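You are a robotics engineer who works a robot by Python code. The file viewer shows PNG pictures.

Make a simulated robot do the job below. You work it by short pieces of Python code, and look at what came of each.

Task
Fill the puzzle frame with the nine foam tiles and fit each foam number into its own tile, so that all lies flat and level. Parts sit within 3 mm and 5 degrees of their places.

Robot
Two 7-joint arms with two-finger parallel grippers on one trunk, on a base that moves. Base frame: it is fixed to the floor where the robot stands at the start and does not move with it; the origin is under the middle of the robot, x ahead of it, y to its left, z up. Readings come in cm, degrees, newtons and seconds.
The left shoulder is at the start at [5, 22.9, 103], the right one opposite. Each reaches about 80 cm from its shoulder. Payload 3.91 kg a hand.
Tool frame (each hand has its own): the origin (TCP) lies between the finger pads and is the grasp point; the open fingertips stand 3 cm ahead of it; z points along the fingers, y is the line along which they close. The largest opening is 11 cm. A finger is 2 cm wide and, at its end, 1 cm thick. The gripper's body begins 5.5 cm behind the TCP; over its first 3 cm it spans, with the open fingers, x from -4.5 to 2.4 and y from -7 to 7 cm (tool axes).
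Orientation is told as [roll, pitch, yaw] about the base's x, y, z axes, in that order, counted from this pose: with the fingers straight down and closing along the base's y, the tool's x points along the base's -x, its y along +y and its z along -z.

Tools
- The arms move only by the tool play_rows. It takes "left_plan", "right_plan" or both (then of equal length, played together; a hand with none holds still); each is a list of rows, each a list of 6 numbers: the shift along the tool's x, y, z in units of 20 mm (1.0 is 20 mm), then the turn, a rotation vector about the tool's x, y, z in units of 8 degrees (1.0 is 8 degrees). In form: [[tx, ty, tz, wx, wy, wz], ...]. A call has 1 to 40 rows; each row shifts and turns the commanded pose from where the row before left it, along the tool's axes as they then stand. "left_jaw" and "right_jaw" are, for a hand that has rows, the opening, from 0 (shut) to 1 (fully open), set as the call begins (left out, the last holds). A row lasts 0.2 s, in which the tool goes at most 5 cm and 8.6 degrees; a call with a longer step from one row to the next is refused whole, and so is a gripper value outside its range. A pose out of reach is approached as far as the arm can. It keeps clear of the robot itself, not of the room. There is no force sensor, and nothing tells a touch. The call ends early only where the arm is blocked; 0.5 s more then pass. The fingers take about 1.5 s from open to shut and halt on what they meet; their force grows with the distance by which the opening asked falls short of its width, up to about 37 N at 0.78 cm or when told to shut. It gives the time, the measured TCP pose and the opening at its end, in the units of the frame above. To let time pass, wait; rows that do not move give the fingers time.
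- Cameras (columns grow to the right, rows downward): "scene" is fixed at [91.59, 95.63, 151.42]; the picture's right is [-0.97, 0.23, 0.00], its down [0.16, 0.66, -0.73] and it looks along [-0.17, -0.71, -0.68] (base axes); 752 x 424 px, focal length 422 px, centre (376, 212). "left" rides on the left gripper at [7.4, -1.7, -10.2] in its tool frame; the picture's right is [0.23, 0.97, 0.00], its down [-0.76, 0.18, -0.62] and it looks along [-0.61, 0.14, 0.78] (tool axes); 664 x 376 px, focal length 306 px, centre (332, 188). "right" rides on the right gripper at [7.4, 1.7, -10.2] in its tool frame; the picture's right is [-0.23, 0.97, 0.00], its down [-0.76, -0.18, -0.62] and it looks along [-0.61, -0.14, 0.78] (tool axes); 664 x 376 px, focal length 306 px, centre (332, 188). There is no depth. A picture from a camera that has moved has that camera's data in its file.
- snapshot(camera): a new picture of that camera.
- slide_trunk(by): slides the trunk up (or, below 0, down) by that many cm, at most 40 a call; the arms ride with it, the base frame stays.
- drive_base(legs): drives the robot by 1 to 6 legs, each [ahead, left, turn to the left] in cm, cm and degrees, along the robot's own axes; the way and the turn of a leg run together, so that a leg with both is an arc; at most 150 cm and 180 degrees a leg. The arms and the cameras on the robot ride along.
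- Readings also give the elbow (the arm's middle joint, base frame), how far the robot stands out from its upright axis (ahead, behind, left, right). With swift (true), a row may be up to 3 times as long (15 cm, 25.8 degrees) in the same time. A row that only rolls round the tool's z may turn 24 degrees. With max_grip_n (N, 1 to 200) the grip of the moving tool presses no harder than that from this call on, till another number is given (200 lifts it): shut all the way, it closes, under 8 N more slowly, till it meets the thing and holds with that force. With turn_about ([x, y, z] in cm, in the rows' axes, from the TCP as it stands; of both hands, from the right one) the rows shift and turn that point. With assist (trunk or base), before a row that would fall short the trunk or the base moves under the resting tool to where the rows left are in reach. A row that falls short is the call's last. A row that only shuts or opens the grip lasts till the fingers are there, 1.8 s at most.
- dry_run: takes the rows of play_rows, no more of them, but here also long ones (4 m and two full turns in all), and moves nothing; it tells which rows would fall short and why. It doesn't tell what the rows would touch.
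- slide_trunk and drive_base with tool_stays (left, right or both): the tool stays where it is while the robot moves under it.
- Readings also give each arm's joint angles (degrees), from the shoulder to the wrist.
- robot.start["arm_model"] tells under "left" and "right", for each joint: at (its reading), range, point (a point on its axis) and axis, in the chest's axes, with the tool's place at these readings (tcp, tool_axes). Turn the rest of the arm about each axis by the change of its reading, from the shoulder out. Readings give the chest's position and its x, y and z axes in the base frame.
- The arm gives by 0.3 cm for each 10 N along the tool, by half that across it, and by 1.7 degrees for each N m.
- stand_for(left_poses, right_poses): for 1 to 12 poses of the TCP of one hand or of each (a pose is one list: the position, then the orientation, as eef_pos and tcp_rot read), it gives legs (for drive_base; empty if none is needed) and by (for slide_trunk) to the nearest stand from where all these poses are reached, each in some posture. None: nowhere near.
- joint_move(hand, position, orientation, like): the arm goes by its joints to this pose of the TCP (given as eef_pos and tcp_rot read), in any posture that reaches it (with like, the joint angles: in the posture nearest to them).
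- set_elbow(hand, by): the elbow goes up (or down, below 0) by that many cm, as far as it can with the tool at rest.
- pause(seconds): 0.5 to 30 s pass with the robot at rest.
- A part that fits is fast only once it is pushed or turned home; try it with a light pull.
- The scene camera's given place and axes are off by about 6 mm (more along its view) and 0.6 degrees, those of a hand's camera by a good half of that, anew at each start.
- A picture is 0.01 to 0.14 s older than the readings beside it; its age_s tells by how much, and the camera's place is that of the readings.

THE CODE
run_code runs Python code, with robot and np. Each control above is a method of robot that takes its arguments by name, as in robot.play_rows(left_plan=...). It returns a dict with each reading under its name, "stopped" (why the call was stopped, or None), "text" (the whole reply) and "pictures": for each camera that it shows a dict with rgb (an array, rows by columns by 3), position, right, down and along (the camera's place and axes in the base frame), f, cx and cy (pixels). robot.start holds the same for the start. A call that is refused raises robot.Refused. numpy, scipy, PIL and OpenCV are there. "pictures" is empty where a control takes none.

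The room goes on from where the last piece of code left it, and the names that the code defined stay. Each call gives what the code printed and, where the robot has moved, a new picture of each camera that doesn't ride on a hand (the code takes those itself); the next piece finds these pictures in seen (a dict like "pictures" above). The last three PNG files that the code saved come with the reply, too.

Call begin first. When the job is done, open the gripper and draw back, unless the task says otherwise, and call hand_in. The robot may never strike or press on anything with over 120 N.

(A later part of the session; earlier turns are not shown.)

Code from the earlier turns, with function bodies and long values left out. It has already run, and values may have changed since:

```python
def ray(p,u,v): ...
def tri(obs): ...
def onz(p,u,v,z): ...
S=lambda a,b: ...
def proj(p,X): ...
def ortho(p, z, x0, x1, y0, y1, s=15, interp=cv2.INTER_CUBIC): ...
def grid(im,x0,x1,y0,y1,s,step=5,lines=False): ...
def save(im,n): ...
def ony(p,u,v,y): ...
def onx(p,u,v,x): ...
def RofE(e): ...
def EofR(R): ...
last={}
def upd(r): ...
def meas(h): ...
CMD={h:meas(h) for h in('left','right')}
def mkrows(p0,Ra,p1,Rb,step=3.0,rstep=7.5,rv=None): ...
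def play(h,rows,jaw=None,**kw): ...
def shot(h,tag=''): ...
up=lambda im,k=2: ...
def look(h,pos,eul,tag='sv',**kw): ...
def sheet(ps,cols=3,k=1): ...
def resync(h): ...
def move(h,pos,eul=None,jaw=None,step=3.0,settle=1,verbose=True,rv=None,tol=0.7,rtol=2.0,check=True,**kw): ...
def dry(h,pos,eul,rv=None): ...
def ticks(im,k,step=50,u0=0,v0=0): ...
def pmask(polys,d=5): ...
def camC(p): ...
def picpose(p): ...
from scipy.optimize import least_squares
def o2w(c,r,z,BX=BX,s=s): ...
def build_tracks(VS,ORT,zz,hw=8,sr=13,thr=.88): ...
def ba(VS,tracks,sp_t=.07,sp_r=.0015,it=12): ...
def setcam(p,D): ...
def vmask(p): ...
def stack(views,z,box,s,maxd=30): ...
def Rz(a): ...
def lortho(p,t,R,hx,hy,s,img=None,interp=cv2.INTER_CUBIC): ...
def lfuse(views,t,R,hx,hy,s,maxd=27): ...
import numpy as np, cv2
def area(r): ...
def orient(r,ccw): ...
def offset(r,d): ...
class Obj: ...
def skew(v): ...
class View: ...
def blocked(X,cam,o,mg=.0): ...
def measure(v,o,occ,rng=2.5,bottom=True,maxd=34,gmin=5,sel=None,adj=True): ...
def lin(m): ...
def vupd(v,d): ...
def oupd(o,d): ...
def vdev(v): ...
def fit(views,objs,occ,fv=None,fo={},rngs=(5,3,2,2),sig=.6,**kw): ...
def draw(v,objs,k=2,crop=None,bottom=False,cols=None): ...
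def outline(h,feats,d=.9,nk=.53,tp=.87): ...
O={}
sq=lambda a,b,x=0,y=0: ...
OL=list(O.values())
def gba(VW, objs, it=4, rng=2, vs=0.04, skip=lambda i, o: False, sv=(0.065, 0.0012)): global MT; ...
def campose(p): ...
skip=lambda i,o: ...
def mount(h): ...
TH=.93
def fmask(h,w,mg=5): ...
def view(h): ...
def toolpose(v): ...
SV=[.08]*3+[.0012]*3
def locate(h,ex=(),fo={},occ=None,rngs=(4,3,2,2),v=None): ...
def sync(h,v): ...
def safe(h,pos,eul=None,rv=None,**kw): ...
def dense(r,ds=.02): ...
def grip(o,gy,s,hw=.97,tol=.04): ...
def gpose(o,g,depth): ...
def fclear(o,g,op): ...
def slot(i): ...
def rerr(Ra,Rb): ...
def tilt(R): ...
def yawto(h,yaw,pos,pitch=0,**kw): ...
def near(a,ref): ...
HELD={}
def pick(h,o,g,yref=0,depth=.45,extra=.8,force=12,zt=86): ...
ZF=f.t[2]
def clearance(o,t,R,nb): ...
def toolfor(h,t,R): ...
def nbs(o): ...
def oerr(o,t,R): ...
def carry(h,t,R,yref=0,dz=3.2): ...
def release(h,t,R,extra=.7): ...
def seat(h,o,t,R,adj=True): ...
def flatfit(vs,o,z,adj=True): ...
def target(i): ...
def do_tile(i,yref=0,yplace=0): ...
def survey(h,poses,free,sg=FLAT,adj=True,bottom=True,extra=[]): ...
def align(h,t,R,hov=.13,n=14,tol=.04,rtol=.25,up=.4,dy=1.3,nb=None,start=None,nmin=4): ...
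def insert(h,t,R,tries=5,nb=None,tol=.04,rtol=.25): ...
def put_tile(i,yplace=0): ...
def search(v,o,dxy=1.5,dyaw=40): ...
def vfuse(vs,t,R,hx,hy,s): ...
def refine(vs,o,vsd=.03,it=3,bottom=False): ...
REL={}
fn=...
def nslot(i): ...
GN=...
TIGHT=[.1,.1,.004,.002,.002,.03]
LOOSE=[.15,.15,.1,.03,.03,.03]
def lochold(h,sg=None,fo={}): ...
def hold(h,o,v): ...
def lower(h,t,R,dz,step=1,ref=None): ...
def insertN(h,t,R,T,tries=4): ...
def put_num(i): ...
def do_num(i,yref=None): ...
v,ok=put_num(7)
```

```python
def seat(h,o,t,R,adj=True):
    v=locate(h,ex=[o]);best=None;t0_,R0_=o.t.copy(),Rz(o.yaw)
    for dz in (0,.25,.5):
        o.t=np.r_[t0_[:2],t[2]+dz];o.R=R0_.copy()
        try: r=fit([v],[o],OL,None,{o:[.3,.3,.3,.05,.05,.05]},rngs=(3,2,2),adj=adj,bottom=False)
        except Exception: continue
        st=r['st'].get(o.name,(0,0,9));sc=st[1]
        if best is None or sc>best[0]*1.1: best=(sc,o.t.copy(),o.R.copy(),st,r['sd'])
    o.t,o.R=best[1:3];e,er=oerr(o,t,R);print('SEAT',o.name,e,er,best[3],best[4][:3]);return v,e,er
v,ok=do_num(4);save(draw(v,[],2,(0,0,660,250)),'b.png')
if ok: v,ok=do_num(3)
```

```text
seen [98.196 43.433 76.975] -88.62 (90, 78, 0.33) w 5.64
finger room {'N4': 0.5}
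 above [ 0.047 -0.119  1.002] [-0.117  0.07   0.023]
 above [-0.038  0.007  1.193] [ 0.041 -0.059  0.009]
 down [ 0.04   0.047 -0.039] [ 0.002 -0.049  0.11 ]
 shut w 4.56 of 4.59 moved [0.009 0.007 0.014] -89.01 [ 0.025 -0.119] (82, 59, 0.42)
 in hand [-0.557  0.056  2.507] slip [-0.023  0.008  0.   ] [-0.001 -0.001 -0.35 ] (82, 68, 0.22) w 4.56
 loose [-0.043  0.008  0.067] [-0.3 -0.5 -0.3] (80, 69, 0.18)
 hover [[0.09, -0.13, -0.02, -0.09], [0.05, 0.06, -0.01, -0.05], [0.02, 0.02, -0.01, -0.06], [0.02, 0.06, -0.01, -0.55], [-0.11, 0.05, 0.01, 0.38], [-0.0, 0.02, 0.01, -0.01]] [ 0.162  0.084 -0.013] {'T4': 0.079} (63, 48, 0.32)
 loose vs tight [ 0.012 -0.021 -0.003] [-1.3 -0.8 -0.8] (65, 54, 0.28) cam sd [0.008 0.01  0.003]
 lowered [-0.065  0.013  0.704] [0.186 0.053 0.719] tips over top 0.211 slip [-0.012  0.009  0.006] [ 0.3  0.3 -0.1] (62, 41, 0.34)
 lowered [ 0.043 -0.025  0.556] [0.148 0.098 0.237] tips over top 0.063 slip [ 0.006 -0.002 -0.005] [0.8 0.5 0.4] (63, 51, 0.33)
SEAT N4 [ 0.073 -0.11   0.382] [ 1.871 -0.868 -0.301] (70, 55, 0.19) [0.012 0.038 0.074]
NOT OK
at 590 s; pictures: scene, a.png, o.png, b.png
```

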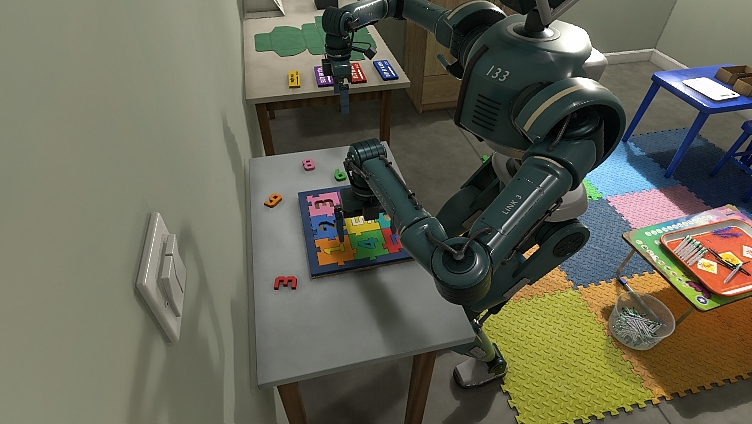

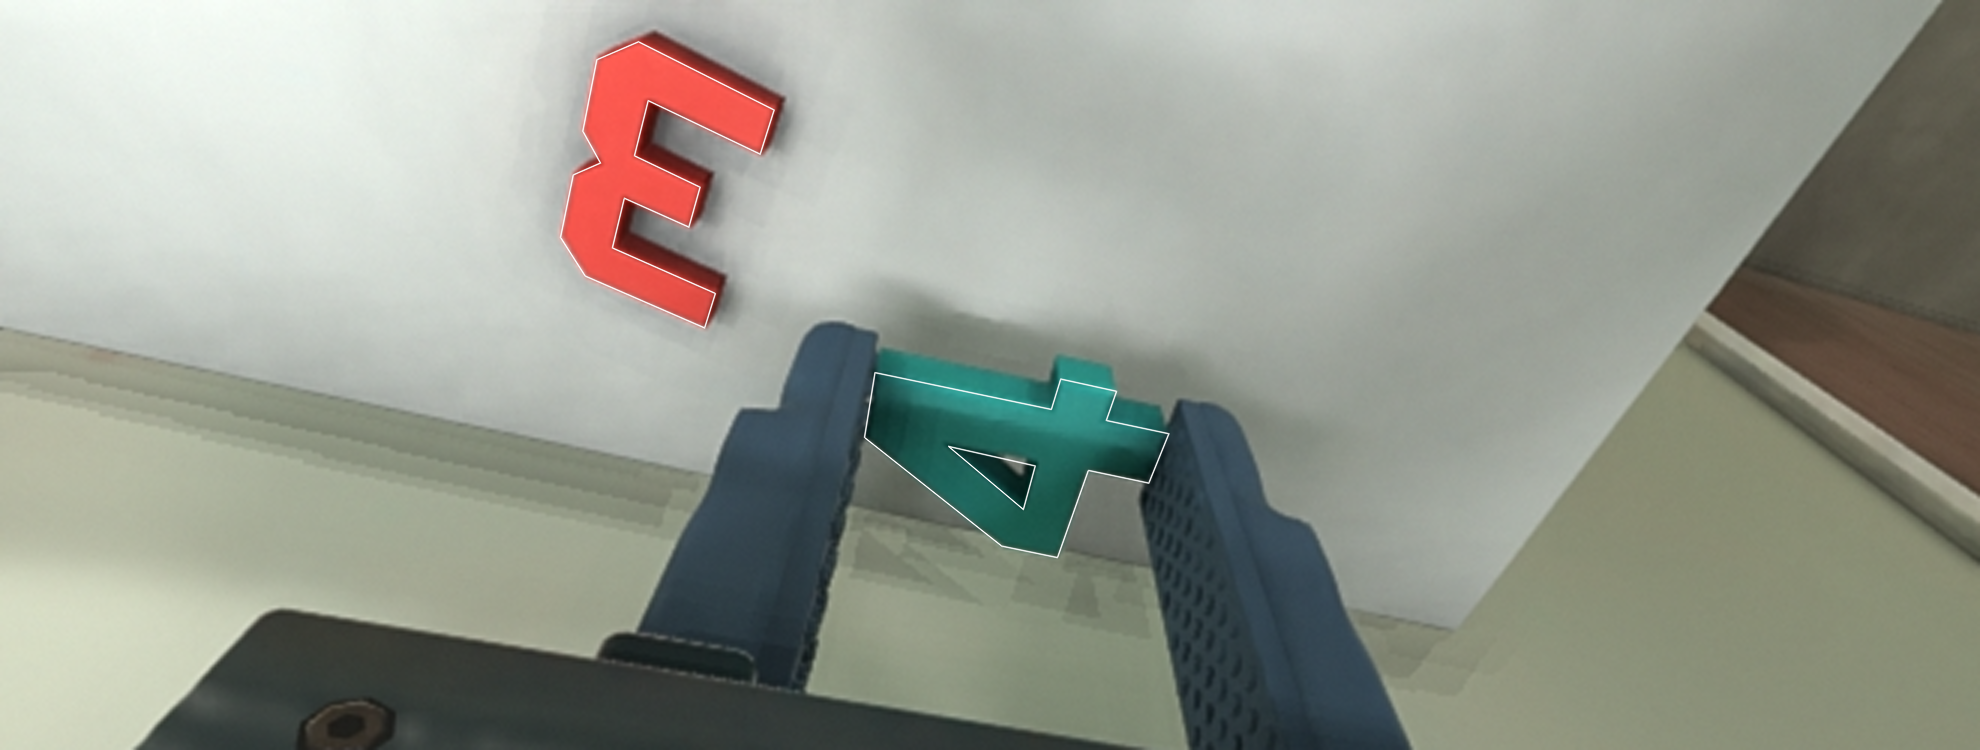

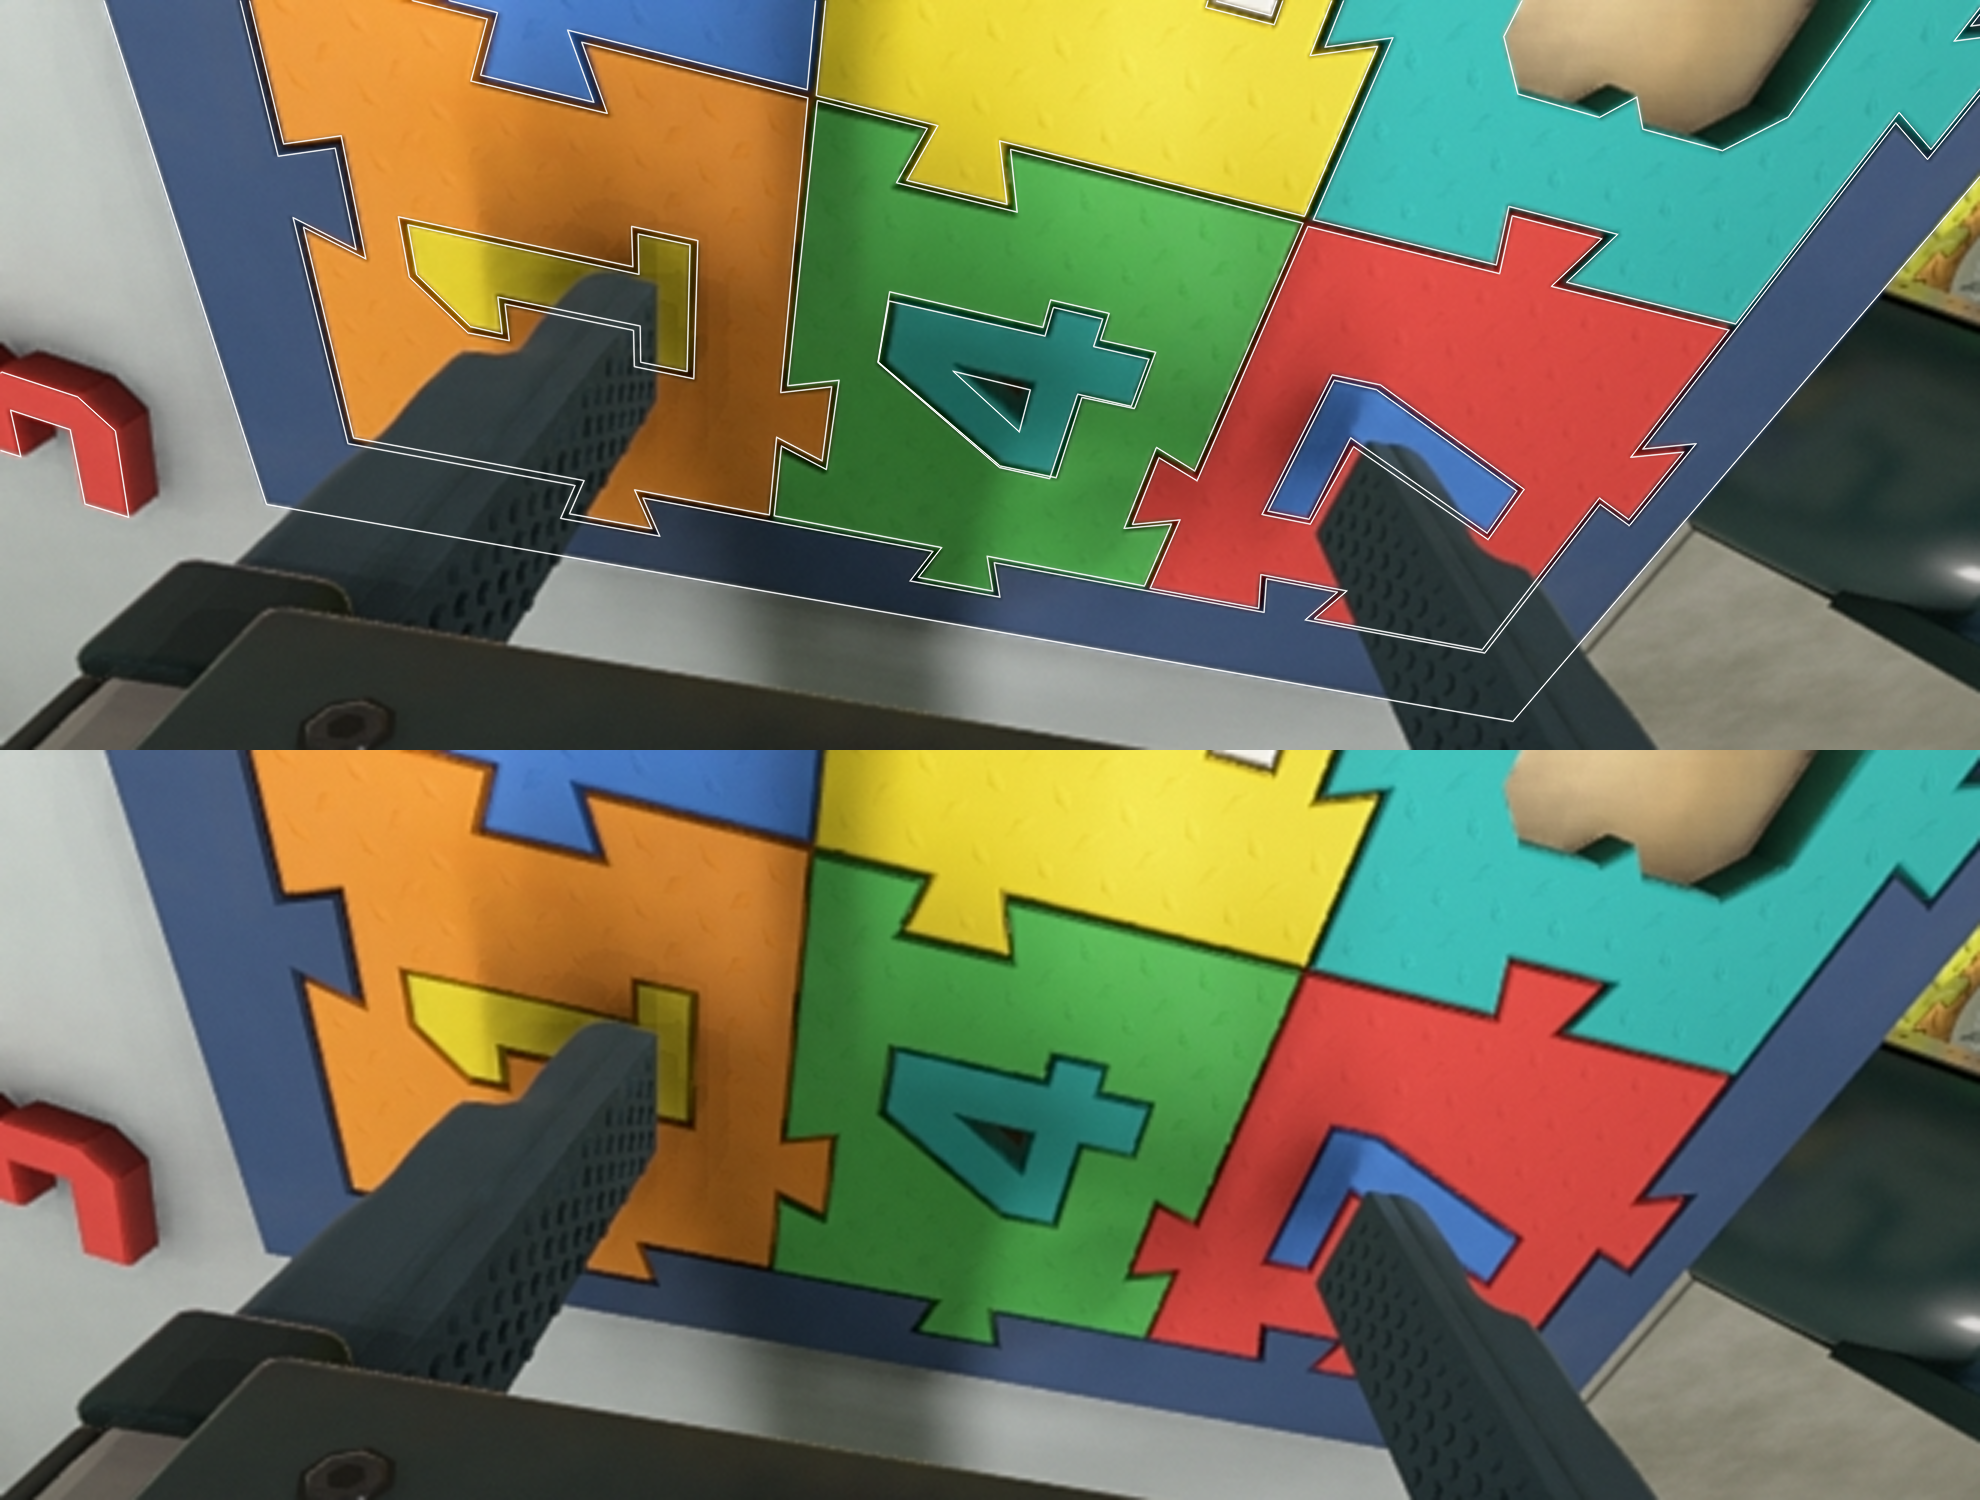

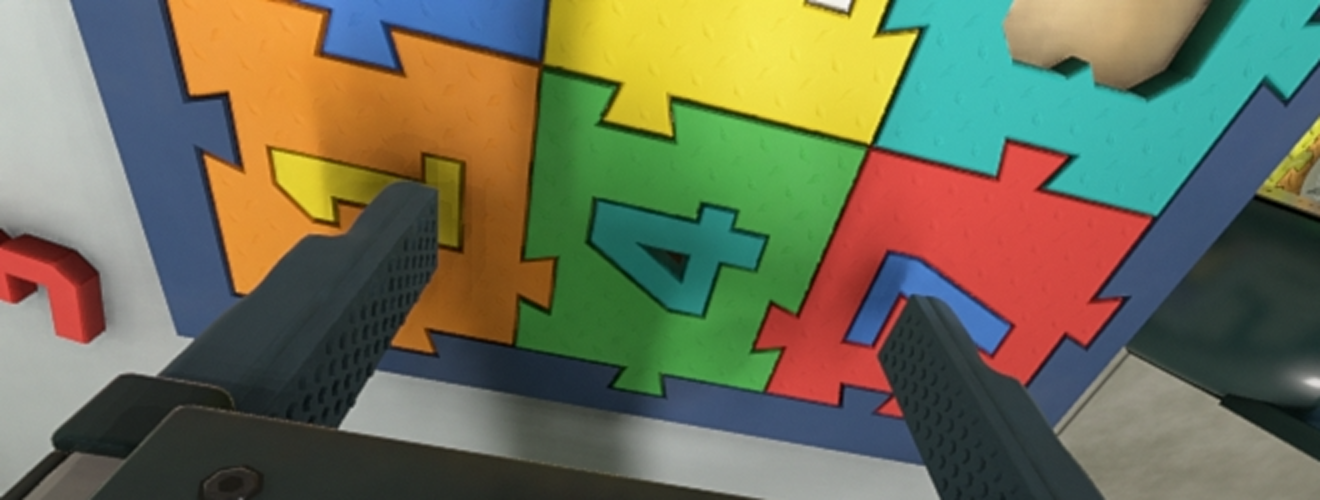

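```python
o=O['N4'];o.t,o.R=[a.copy() for a in nslot(4)];print(flatfit([v],o,ZF),oerr(o,*nslot(4)))
move('left',CMD['left'][0]+[0,0,2.5],verbose=False)
vv=survey('left',[([76,30,85],[0,0,0]),([78,32,85],[0,0,-90])],[o],sg=[.3,.3,.3,.05,.05,.05],bottom=False,extra=[v])
save(np.vstack([draw(w,[],3,(100,20,560,230)) for w in vv[1:]]),'b.png')
assert abs(o.t[2]-ZF)<.08
flatfit(vv,o,ZF)
def seat(h,o,t,R,adj=True):
    v=locate(h,ex=[o]);o.t=np.r_[o.t[:2],t[2]];o.R=Rz(o.yaw)
    flatfit([v],o,t[2]);r=fit([v],[o],OL,None,{o:[.1,.1,.08,.03,.03,.03]},rngs=(2,2),bottom=False);st=r['st'].get(o.name,(0,0,9))
    e,er=oerr(o,t,R);print('SEAT',o.name,e,er,st)
    if st[1]<.75*st[0] or st[0]<25: e=e+[0,0,9]
    return v,e,er
v,ok=do_num(3)
```

```text
(71, 61, 0.38) (array([-0.027,  0.012, -0.001]), array([-0.   ,  0.   , -0.214]))
N4 [-0.053 -0.052 -0.005] [ 0.762  0.374 -0.968] (219, 169, 0.27)
seen [97.182 36.404 76.975] -11.81 (114, 102, 0.21) w 4.7
finger room {'N3': 0.5}
 above [-0.099  0.076  0.92 ] [0.088 0.479 0.076]
 down [ 0.059 -0.08  -0.116] [-0.037 -0.098  0.179]
 down [-0.032  0.015  0.106] [-0.052 -0.001 -0.109]
 shut w 2.93 of 2.94 moved [0.025 0.048 0.012] -11.98 [-0.016 -0.013] (91, 79, 0.25)
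 in hand [-1.435  0.035  2.661] slip [0.005 0.003 0.   ] [ 0.003  0.001 -0.156] (91, 79, 0.23) w 2.93
 loose [-0.001  0.001 -0.001] [0.3 0.  0. ] (91, 79, 0.2)
 hover [[0.06, 0.01, 0.04, 0.47], [-0.02, 0.04, -0.06, -0.18], [-0.04, 0.02, -0.04, -0.0], [-0.04, 0.0, -0.02, -0.35], [-0.0, 0.0, 0.0, -0.11]] [ 0.1    0.075 -0.113] {'T3': 0.096} (64, 59, 0.3)
 loose vs tight [-0.024  0.006  0.03 ] [0.2 0.2 0. ] (64, 58, 0.2) cam sd [0.009 0.011 0.006]
 lowered [-0.003 -0.01   0.767] [ 0.047  0.038 -0.427] tips over top 0.425 slip [0.001 0.007 0.003] [-0.1  0.1  0.2] (64, 56, 0.32)
 lowered [-0.006 -0.032  0.348] [0.049 0.096 0.536] tips over top 0.008 slip [ 0.011 -0.008 -0.019] [-1.1  0.2 -0.8] (64, 54, 0.34)
SEAT N3 [ 0.019  0.003 -0.033] [-0.163 -0.09   0.06 ] (87, 71, 0.42)
flat (87, 62, 0.45) (array([ 0.004,  0.002, -0.001]), array([-0.   ,  0.   ,  0.111]))
OK
at 623 s; pictures: scene, b.png, a.png, o.png
```

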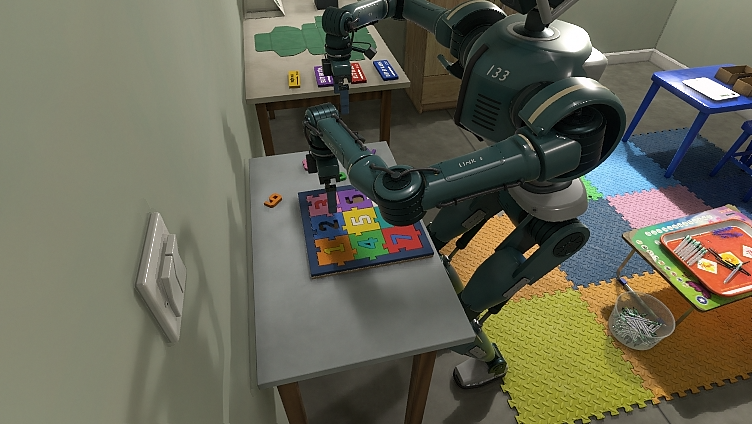

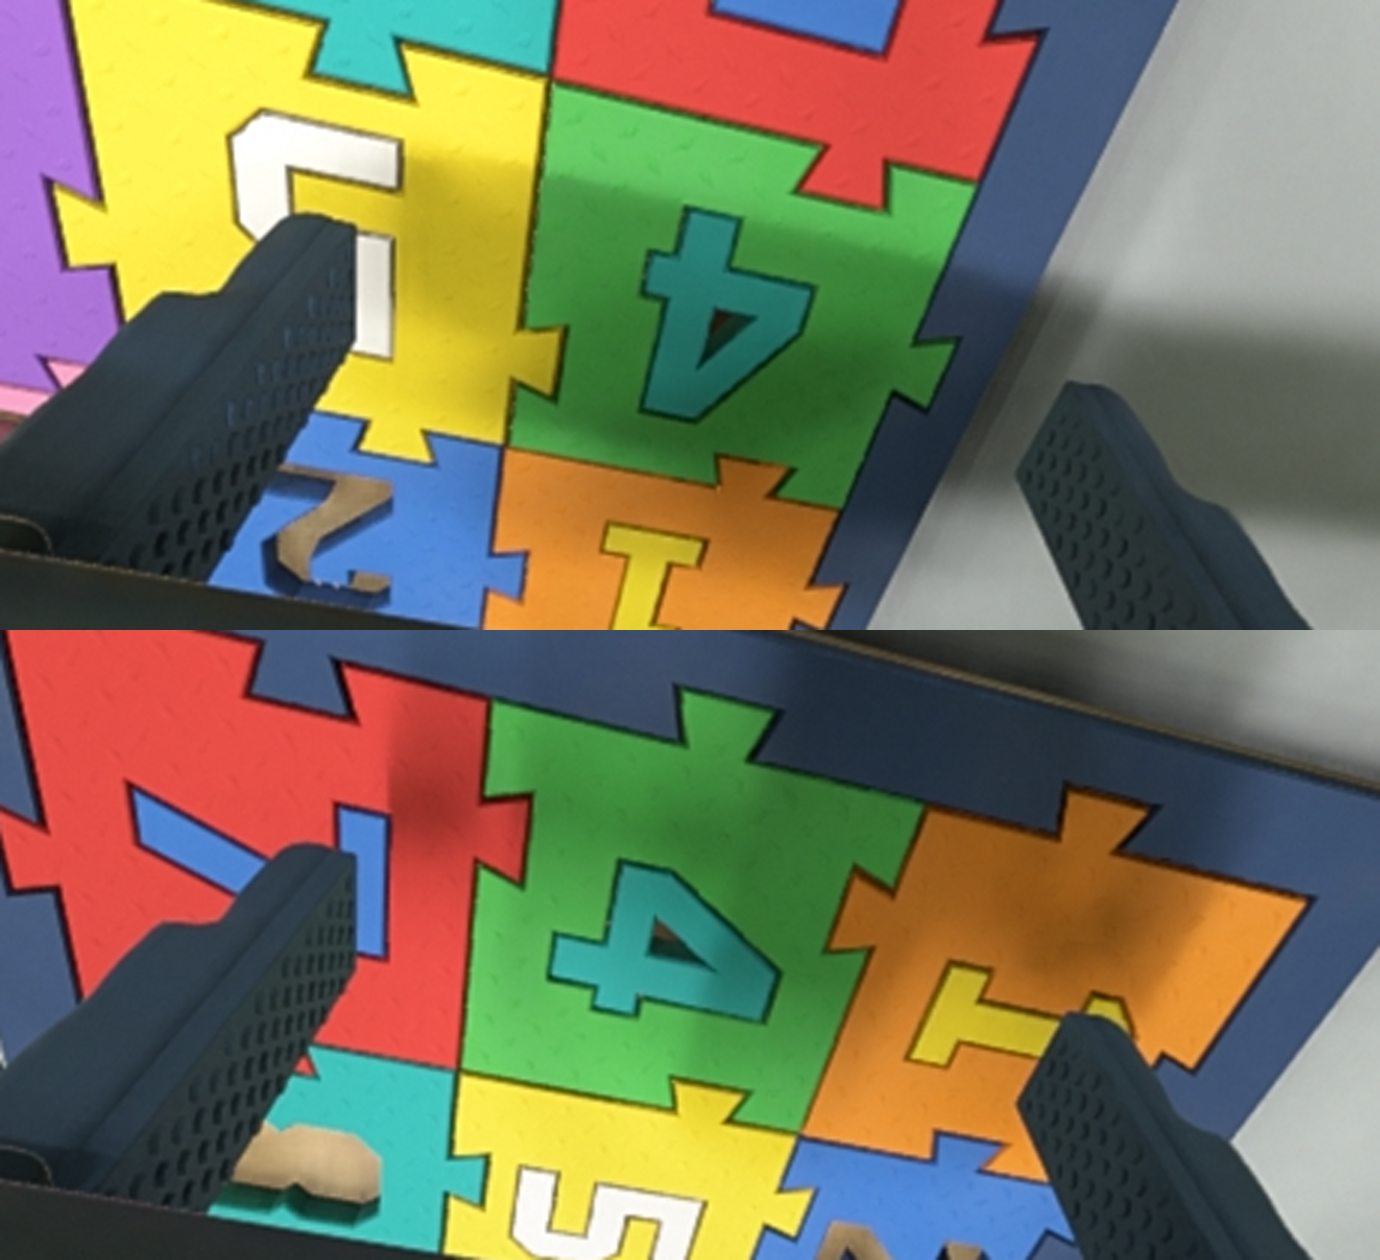

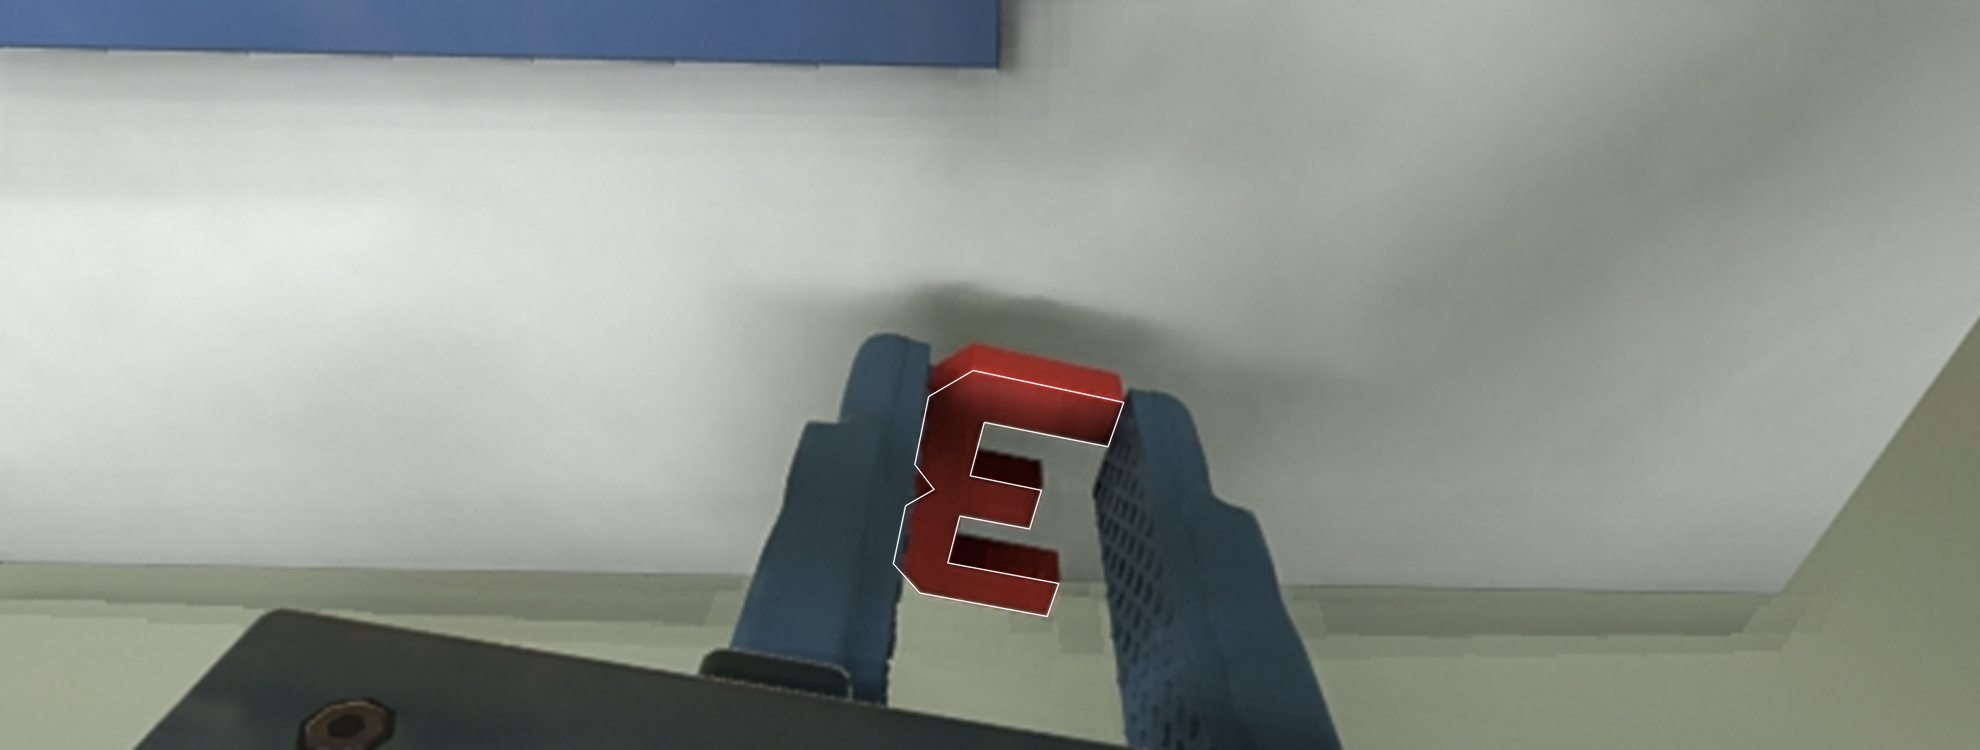

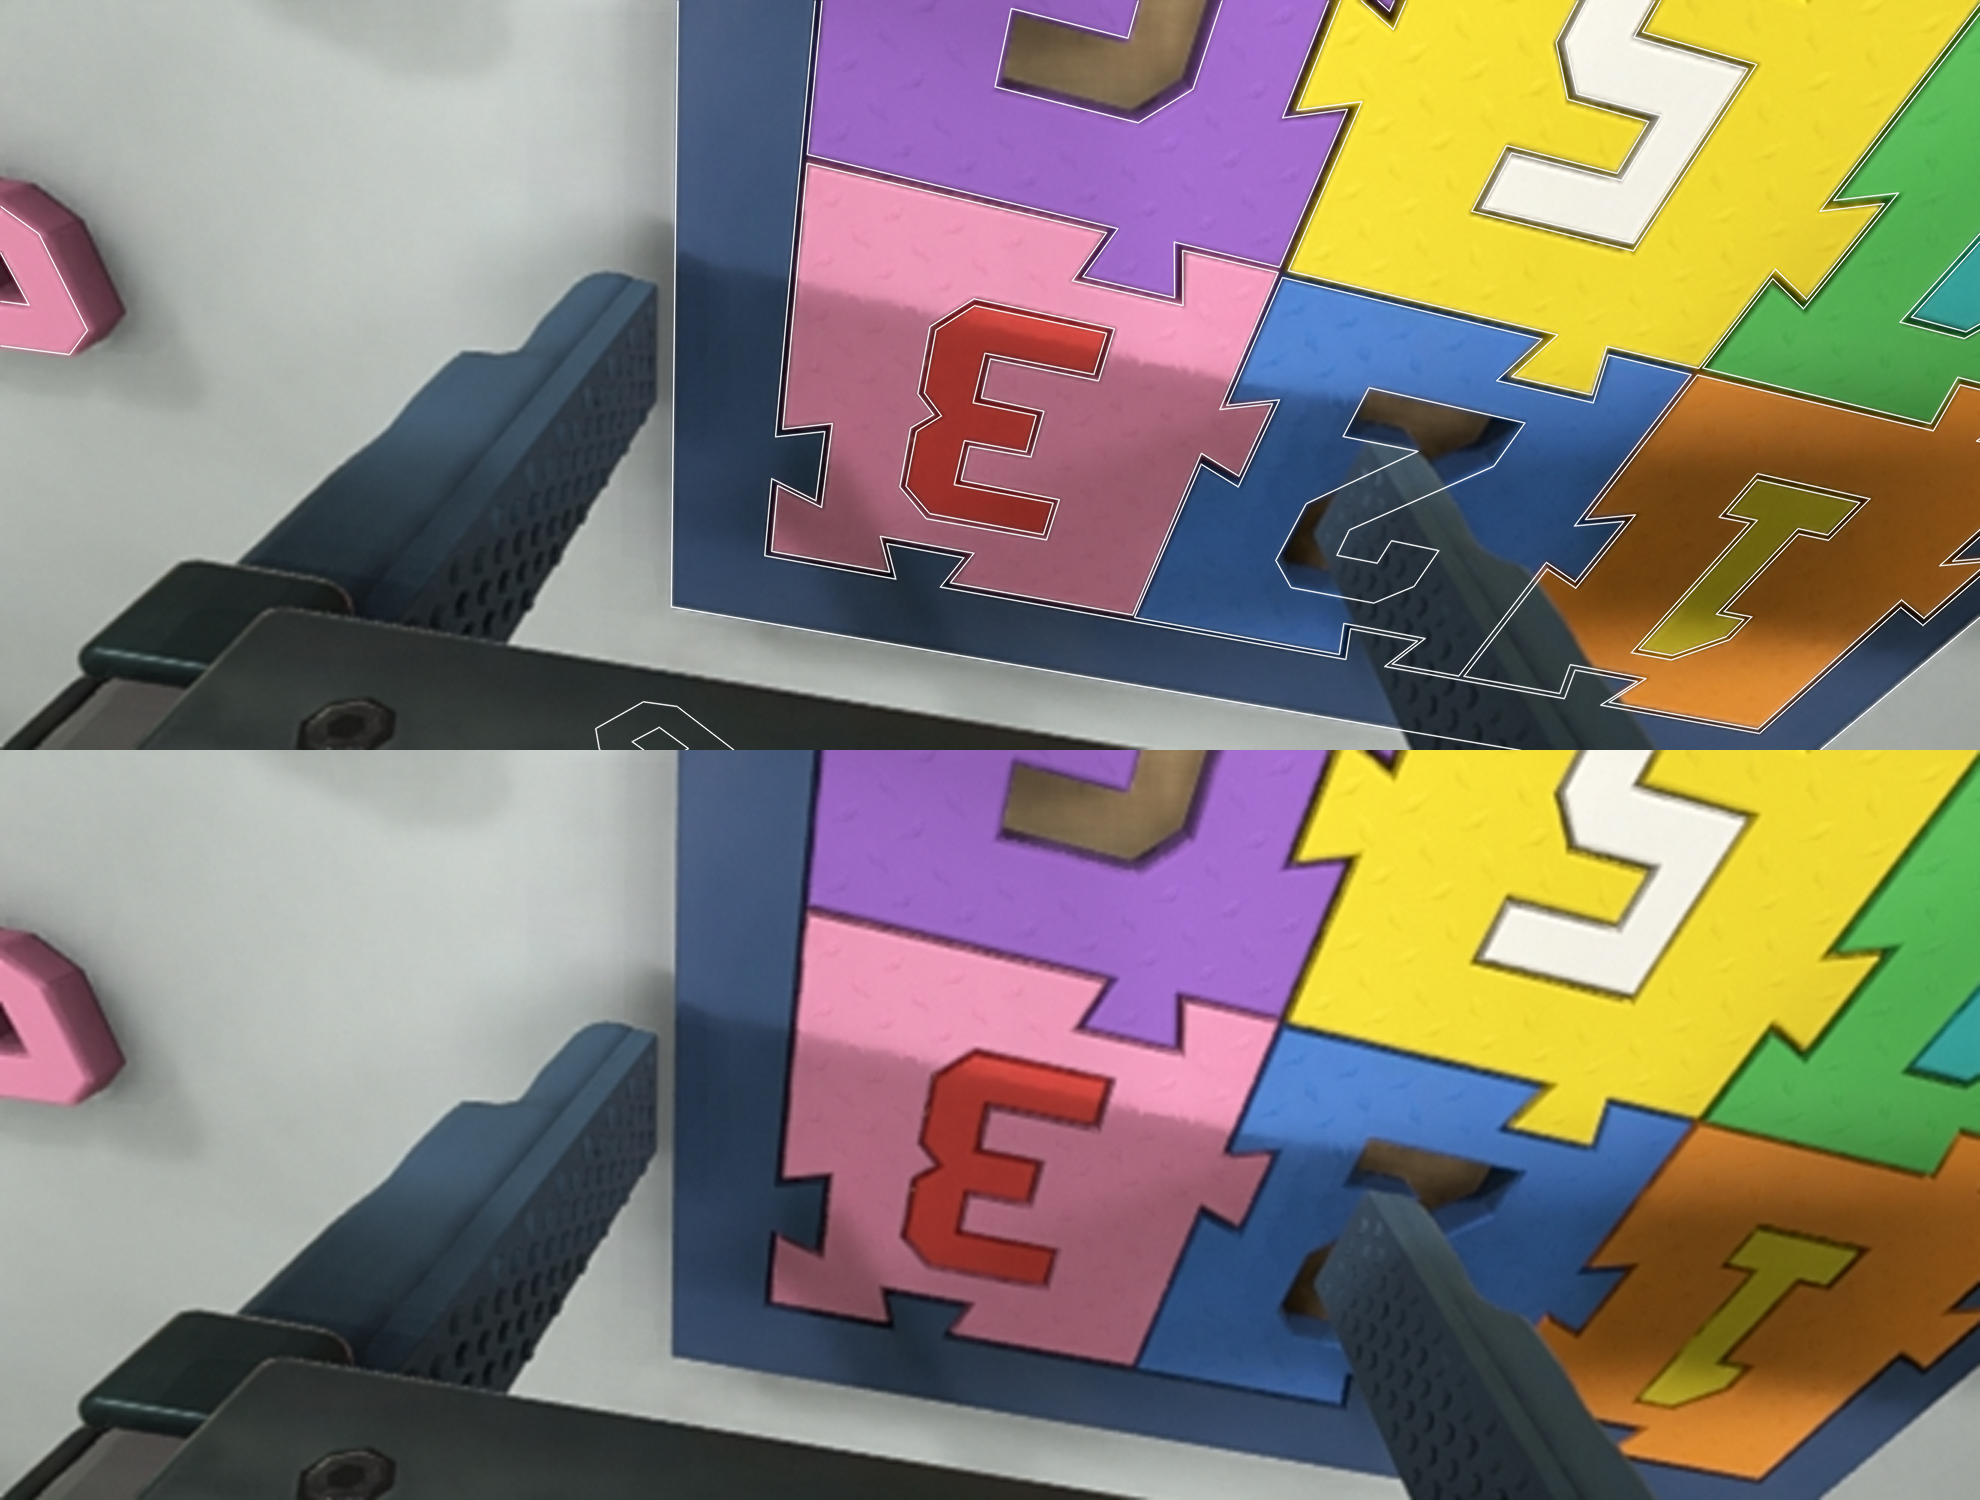

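```python
move('left',CMD['left'][0]+[0,0,4],verbose=False)
yawto('left',0,[76,54,94],verbose=False)
PA=[o for o in OL if o.placed]
vs=survey('right',[([70,-7,84],[0,10,0]),([70,-7,84],[0,10,-90]),([71,-6,84],[0,5,-170]),([80,1,84],[0,8,-90]),([80,1,84],[0,10,0]),([72,17,85],[0,15,0]),([82,19,85],[0,15,0]),([83,19,85],[0,10,-90]),([73,18,85],[0,10,-90])],PA+[O['N2'],O['N9'],O['N8']],bottom=False)
for i in (2,9): print(refine(vs,O['N%d'%i]))
for i in (2,6,8,9):
    T=O['T%d'%i];n=O['N%d'%i];r_=n.rings[0];hr=T.rings[1][::-1]
    e=np.roll(hr,-1,0)-hr;L=np.linalg.norm(e,axis=1);nn=np.c_[e[:,1],-e[:,0]]/L[:,None]
    j=int(np.argmin(np.linalg.norm(r_-hr[0],axis=1)));r_=np.roll(r_,-j,0)
    x=least_squares(fn,[0,0,0,.1]).x;REL[i]=x[:3];print(i,x,clearance(n,T.wor(x[:2]),T.R@Rz(x[2]),[T]))
v,ok=do_num(9);save(draw(v,[],2,(0,0,660,250)),'b.png')
if ok: v,ok=do_num(8)
```

```text
T1 [-0.007  0.003  0.005] [-0.     0.    -0.094] (121, 121, 0.12)
T2 [-0.018  0.012  0.   ] [-0.    0.    0.15] (513, 478, 0.25)
T3 [-0.046  0.003  0.001] [-0.     0.     0.162] (775, 767, 0.15)
T4 [-0.001  0.055  0.   ] [-0.     0.     0.105] (261, 238, 0.28)
T5 [-0.006  0.034 -0.002] [-0.     0.     0.076] (791, 754, 0.25)
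T6 [-0.031 -0.009 -0.006] [-0.    0.   -0.02] (990, 925, 0.24)
T7 [0.008 0.046 0.002] [-0.     0.    -0.022] (252, 248, 0.16)
T8 [-0.048  0.05  -0.007] [-0.     0.    -0.037] (593, 572, 0.14)
T9 [-0.047  0.055  0.006] [-0.     0.    -0.069] (785, 716, 0.17)
N4 [-0.05  -0.033  0.   ] [-0.     0.    -0.852] (65, 47, 0.24)
N3 [-0.057 -0.001  0.   ] [-0.     0.     0.908] (305, 275, 0.42)
N1 [ 0.002 -0.041 -0.   ] [-0.     0.    -0.136] (18, 18, 0.05)
N7 [-0.007  0.036 -0.   ] [-0.    0.    0.46] (65, 53, 0.4)
N5 [-0.011  0.061  0.   ] [-0.     0.     0.645] (321, 320, 0.16)
N2 [69.678 -7.353 76.975] -31.106531054808855 (264, 233, 0.23)
N9 [79.609  1.855 76.976] 100.83935837885232 (185, 172, 0.24)
N8 [87.461 -4.781 76.975] -85.28035113367677 (159, 145, 0.17)
0.01928224762873232
0.015353864408653939
2 [-0.004 -0.01   0.054  0.101] {'T2': 0.065}
6 [0.007 0.    0.088 0.095] {'T6': 0.071}
8 [-0.     0.004  0.067  0.106] {'T8': 0.089}
9 [-0.01   0.004 -0.321  0.094] {'T9': 0.058}
seen [79.59   1.818 76.976] 100.6 (91, 84, 0.33) w 5.61
finger room {'N9': 0.5}
 above [-0.193  0.005  0.997] [-0.209  0.027  0.858]
 above [0.1   0.087 1.226] [ 0.144 -0.011 -0.278]
 down [-0.05  -0.091  0.004] [ 0.019 -0.088 -0.328]
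 shut w 4.63 of 4.59 moved [ 0.023 -0.096 -0.004] 98.38 [-0.024  0.049] (80, 64, 0.37)
 in hand [-0.191 -0.029  2.571] slip [-0.012  0.007  0.   ] [ 0.003  0.028 -0.972] (80, 59, 0.32) w 4.63
 loose [-0.033 -0.003  0.026] [ 0.1  1.2 -0. ] (80, 61, 0.35)
 hover [[-0.08, 0.05, 0.06, -0.47], [-0.02, -0.03, 0.08, -0.21], [0.01, 0.05, -0.01, -0.38], [-0.09, -0.02, -0.0, -0.2], [-0.02, -0.05, -0.04, -0.02], [0.01, -0.01, 0.06, 0.09]] [0.009 0.009 0.093] {'T9': 0.055} (82, 62, 0.24)
 loose vs tight [ 0.024  0.003 -0.025] [-0.7 -1.  -0.5] (81, 69, 0.18) cam sd [0.013 0.012 0.007]
 lowered [-0.012 -0.021  0.696] [-0.031  0.096 -0.285] tips over top 0.267 slip [ 0.01   0.002 -0.007] [ 0.1 -0.3  0.1] (59, 47, 0.21)
 lowered [-0.011 -0.018  0.488] [ 0.005 -0.006 -0.358] tips over top 0.059 slip [0.007 0.002 0.007] [ 0.3 -0.7  0.2] (59, 47, 0.24)
SEAT N9 [-0.011 -0.044 -0.045] [ 0.712 -0.412  0.906] (72, 70, 0.31)
flat (72, 63, 0.31) (array([-0.01 , -0.029, -0.006]), array([-0.   , -0.   ,  0.849]))
OK
seen [87.542 -4.732 76.975] -85.47 (90, 80, 0.2) w 5.33
finger room {'N8': 0.5}
 above [ 0.012 -0.06   0.87 ] [0.223 0.243 0.331]
 down [-0.016 -0.097 -0.052] [ 0.086  0.069 -0.127]
 shut w 3.01 of 2.97 moved [-0.061  0.019  0.017] -87.06 [-0.126  0.016] (75, 61, 0.39)
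 in hand [0.105 0.002 2.499] slip [-0.002 -0.012  0.   ] [-0.001 -0.015 -0.373] (80, 67, 0.27) w 3.01
 loose [-0.015 -0.005  0.032] [-0.1 -0.4 -0.1] (80, 69, 0.21)
 hover [[0.06, 0.13, -0.02, -0.25], [-0.01, -0.03, -0.04, 0.29], [-0.01, 0.02, -0.02, 0.02], [-0.08, 0.04, -0.01, 0.1], [0.02, 0.01, 0.05, -0.13]] [-0.021 -0.301 -0.13 ] {'T8': 0.07} (76, 53, 0.32)
 loose vs tight [ 0.033  0.001 -0.039] [-0.1 -1.   0.1] (81, 63, 0.31) cam sd [0.01  0.012 0.004]
 lowered [-0.008  0.015  0.678] [-0.033 -0.311 -0.14 ] tips over top 0.177 slip [ 0.018  0.005 -0.023] [-0.2  0.  -0.1] (65, 43, 0.34)
 lowered [-0.003  0.019  0.574] [-0.038 -0.316 -0.152] tips over top 0.073 slip [ 0.015  0.005 -0.019] [-0.2  0.1 -0.1] (65, 47, 0.35)
SEAT N8 [ 0.052  0.024 -0.039] [ 0.862 -0.016  0.661] (80, 72, 0.17)
flat (80, 70, 0.28) (array([0.03 , 0.029, 0.007]), array([-0.   , -0.   ,  0.685]))
OK
at 699 s; pictures: scene, b.png, a.png, o.png
```

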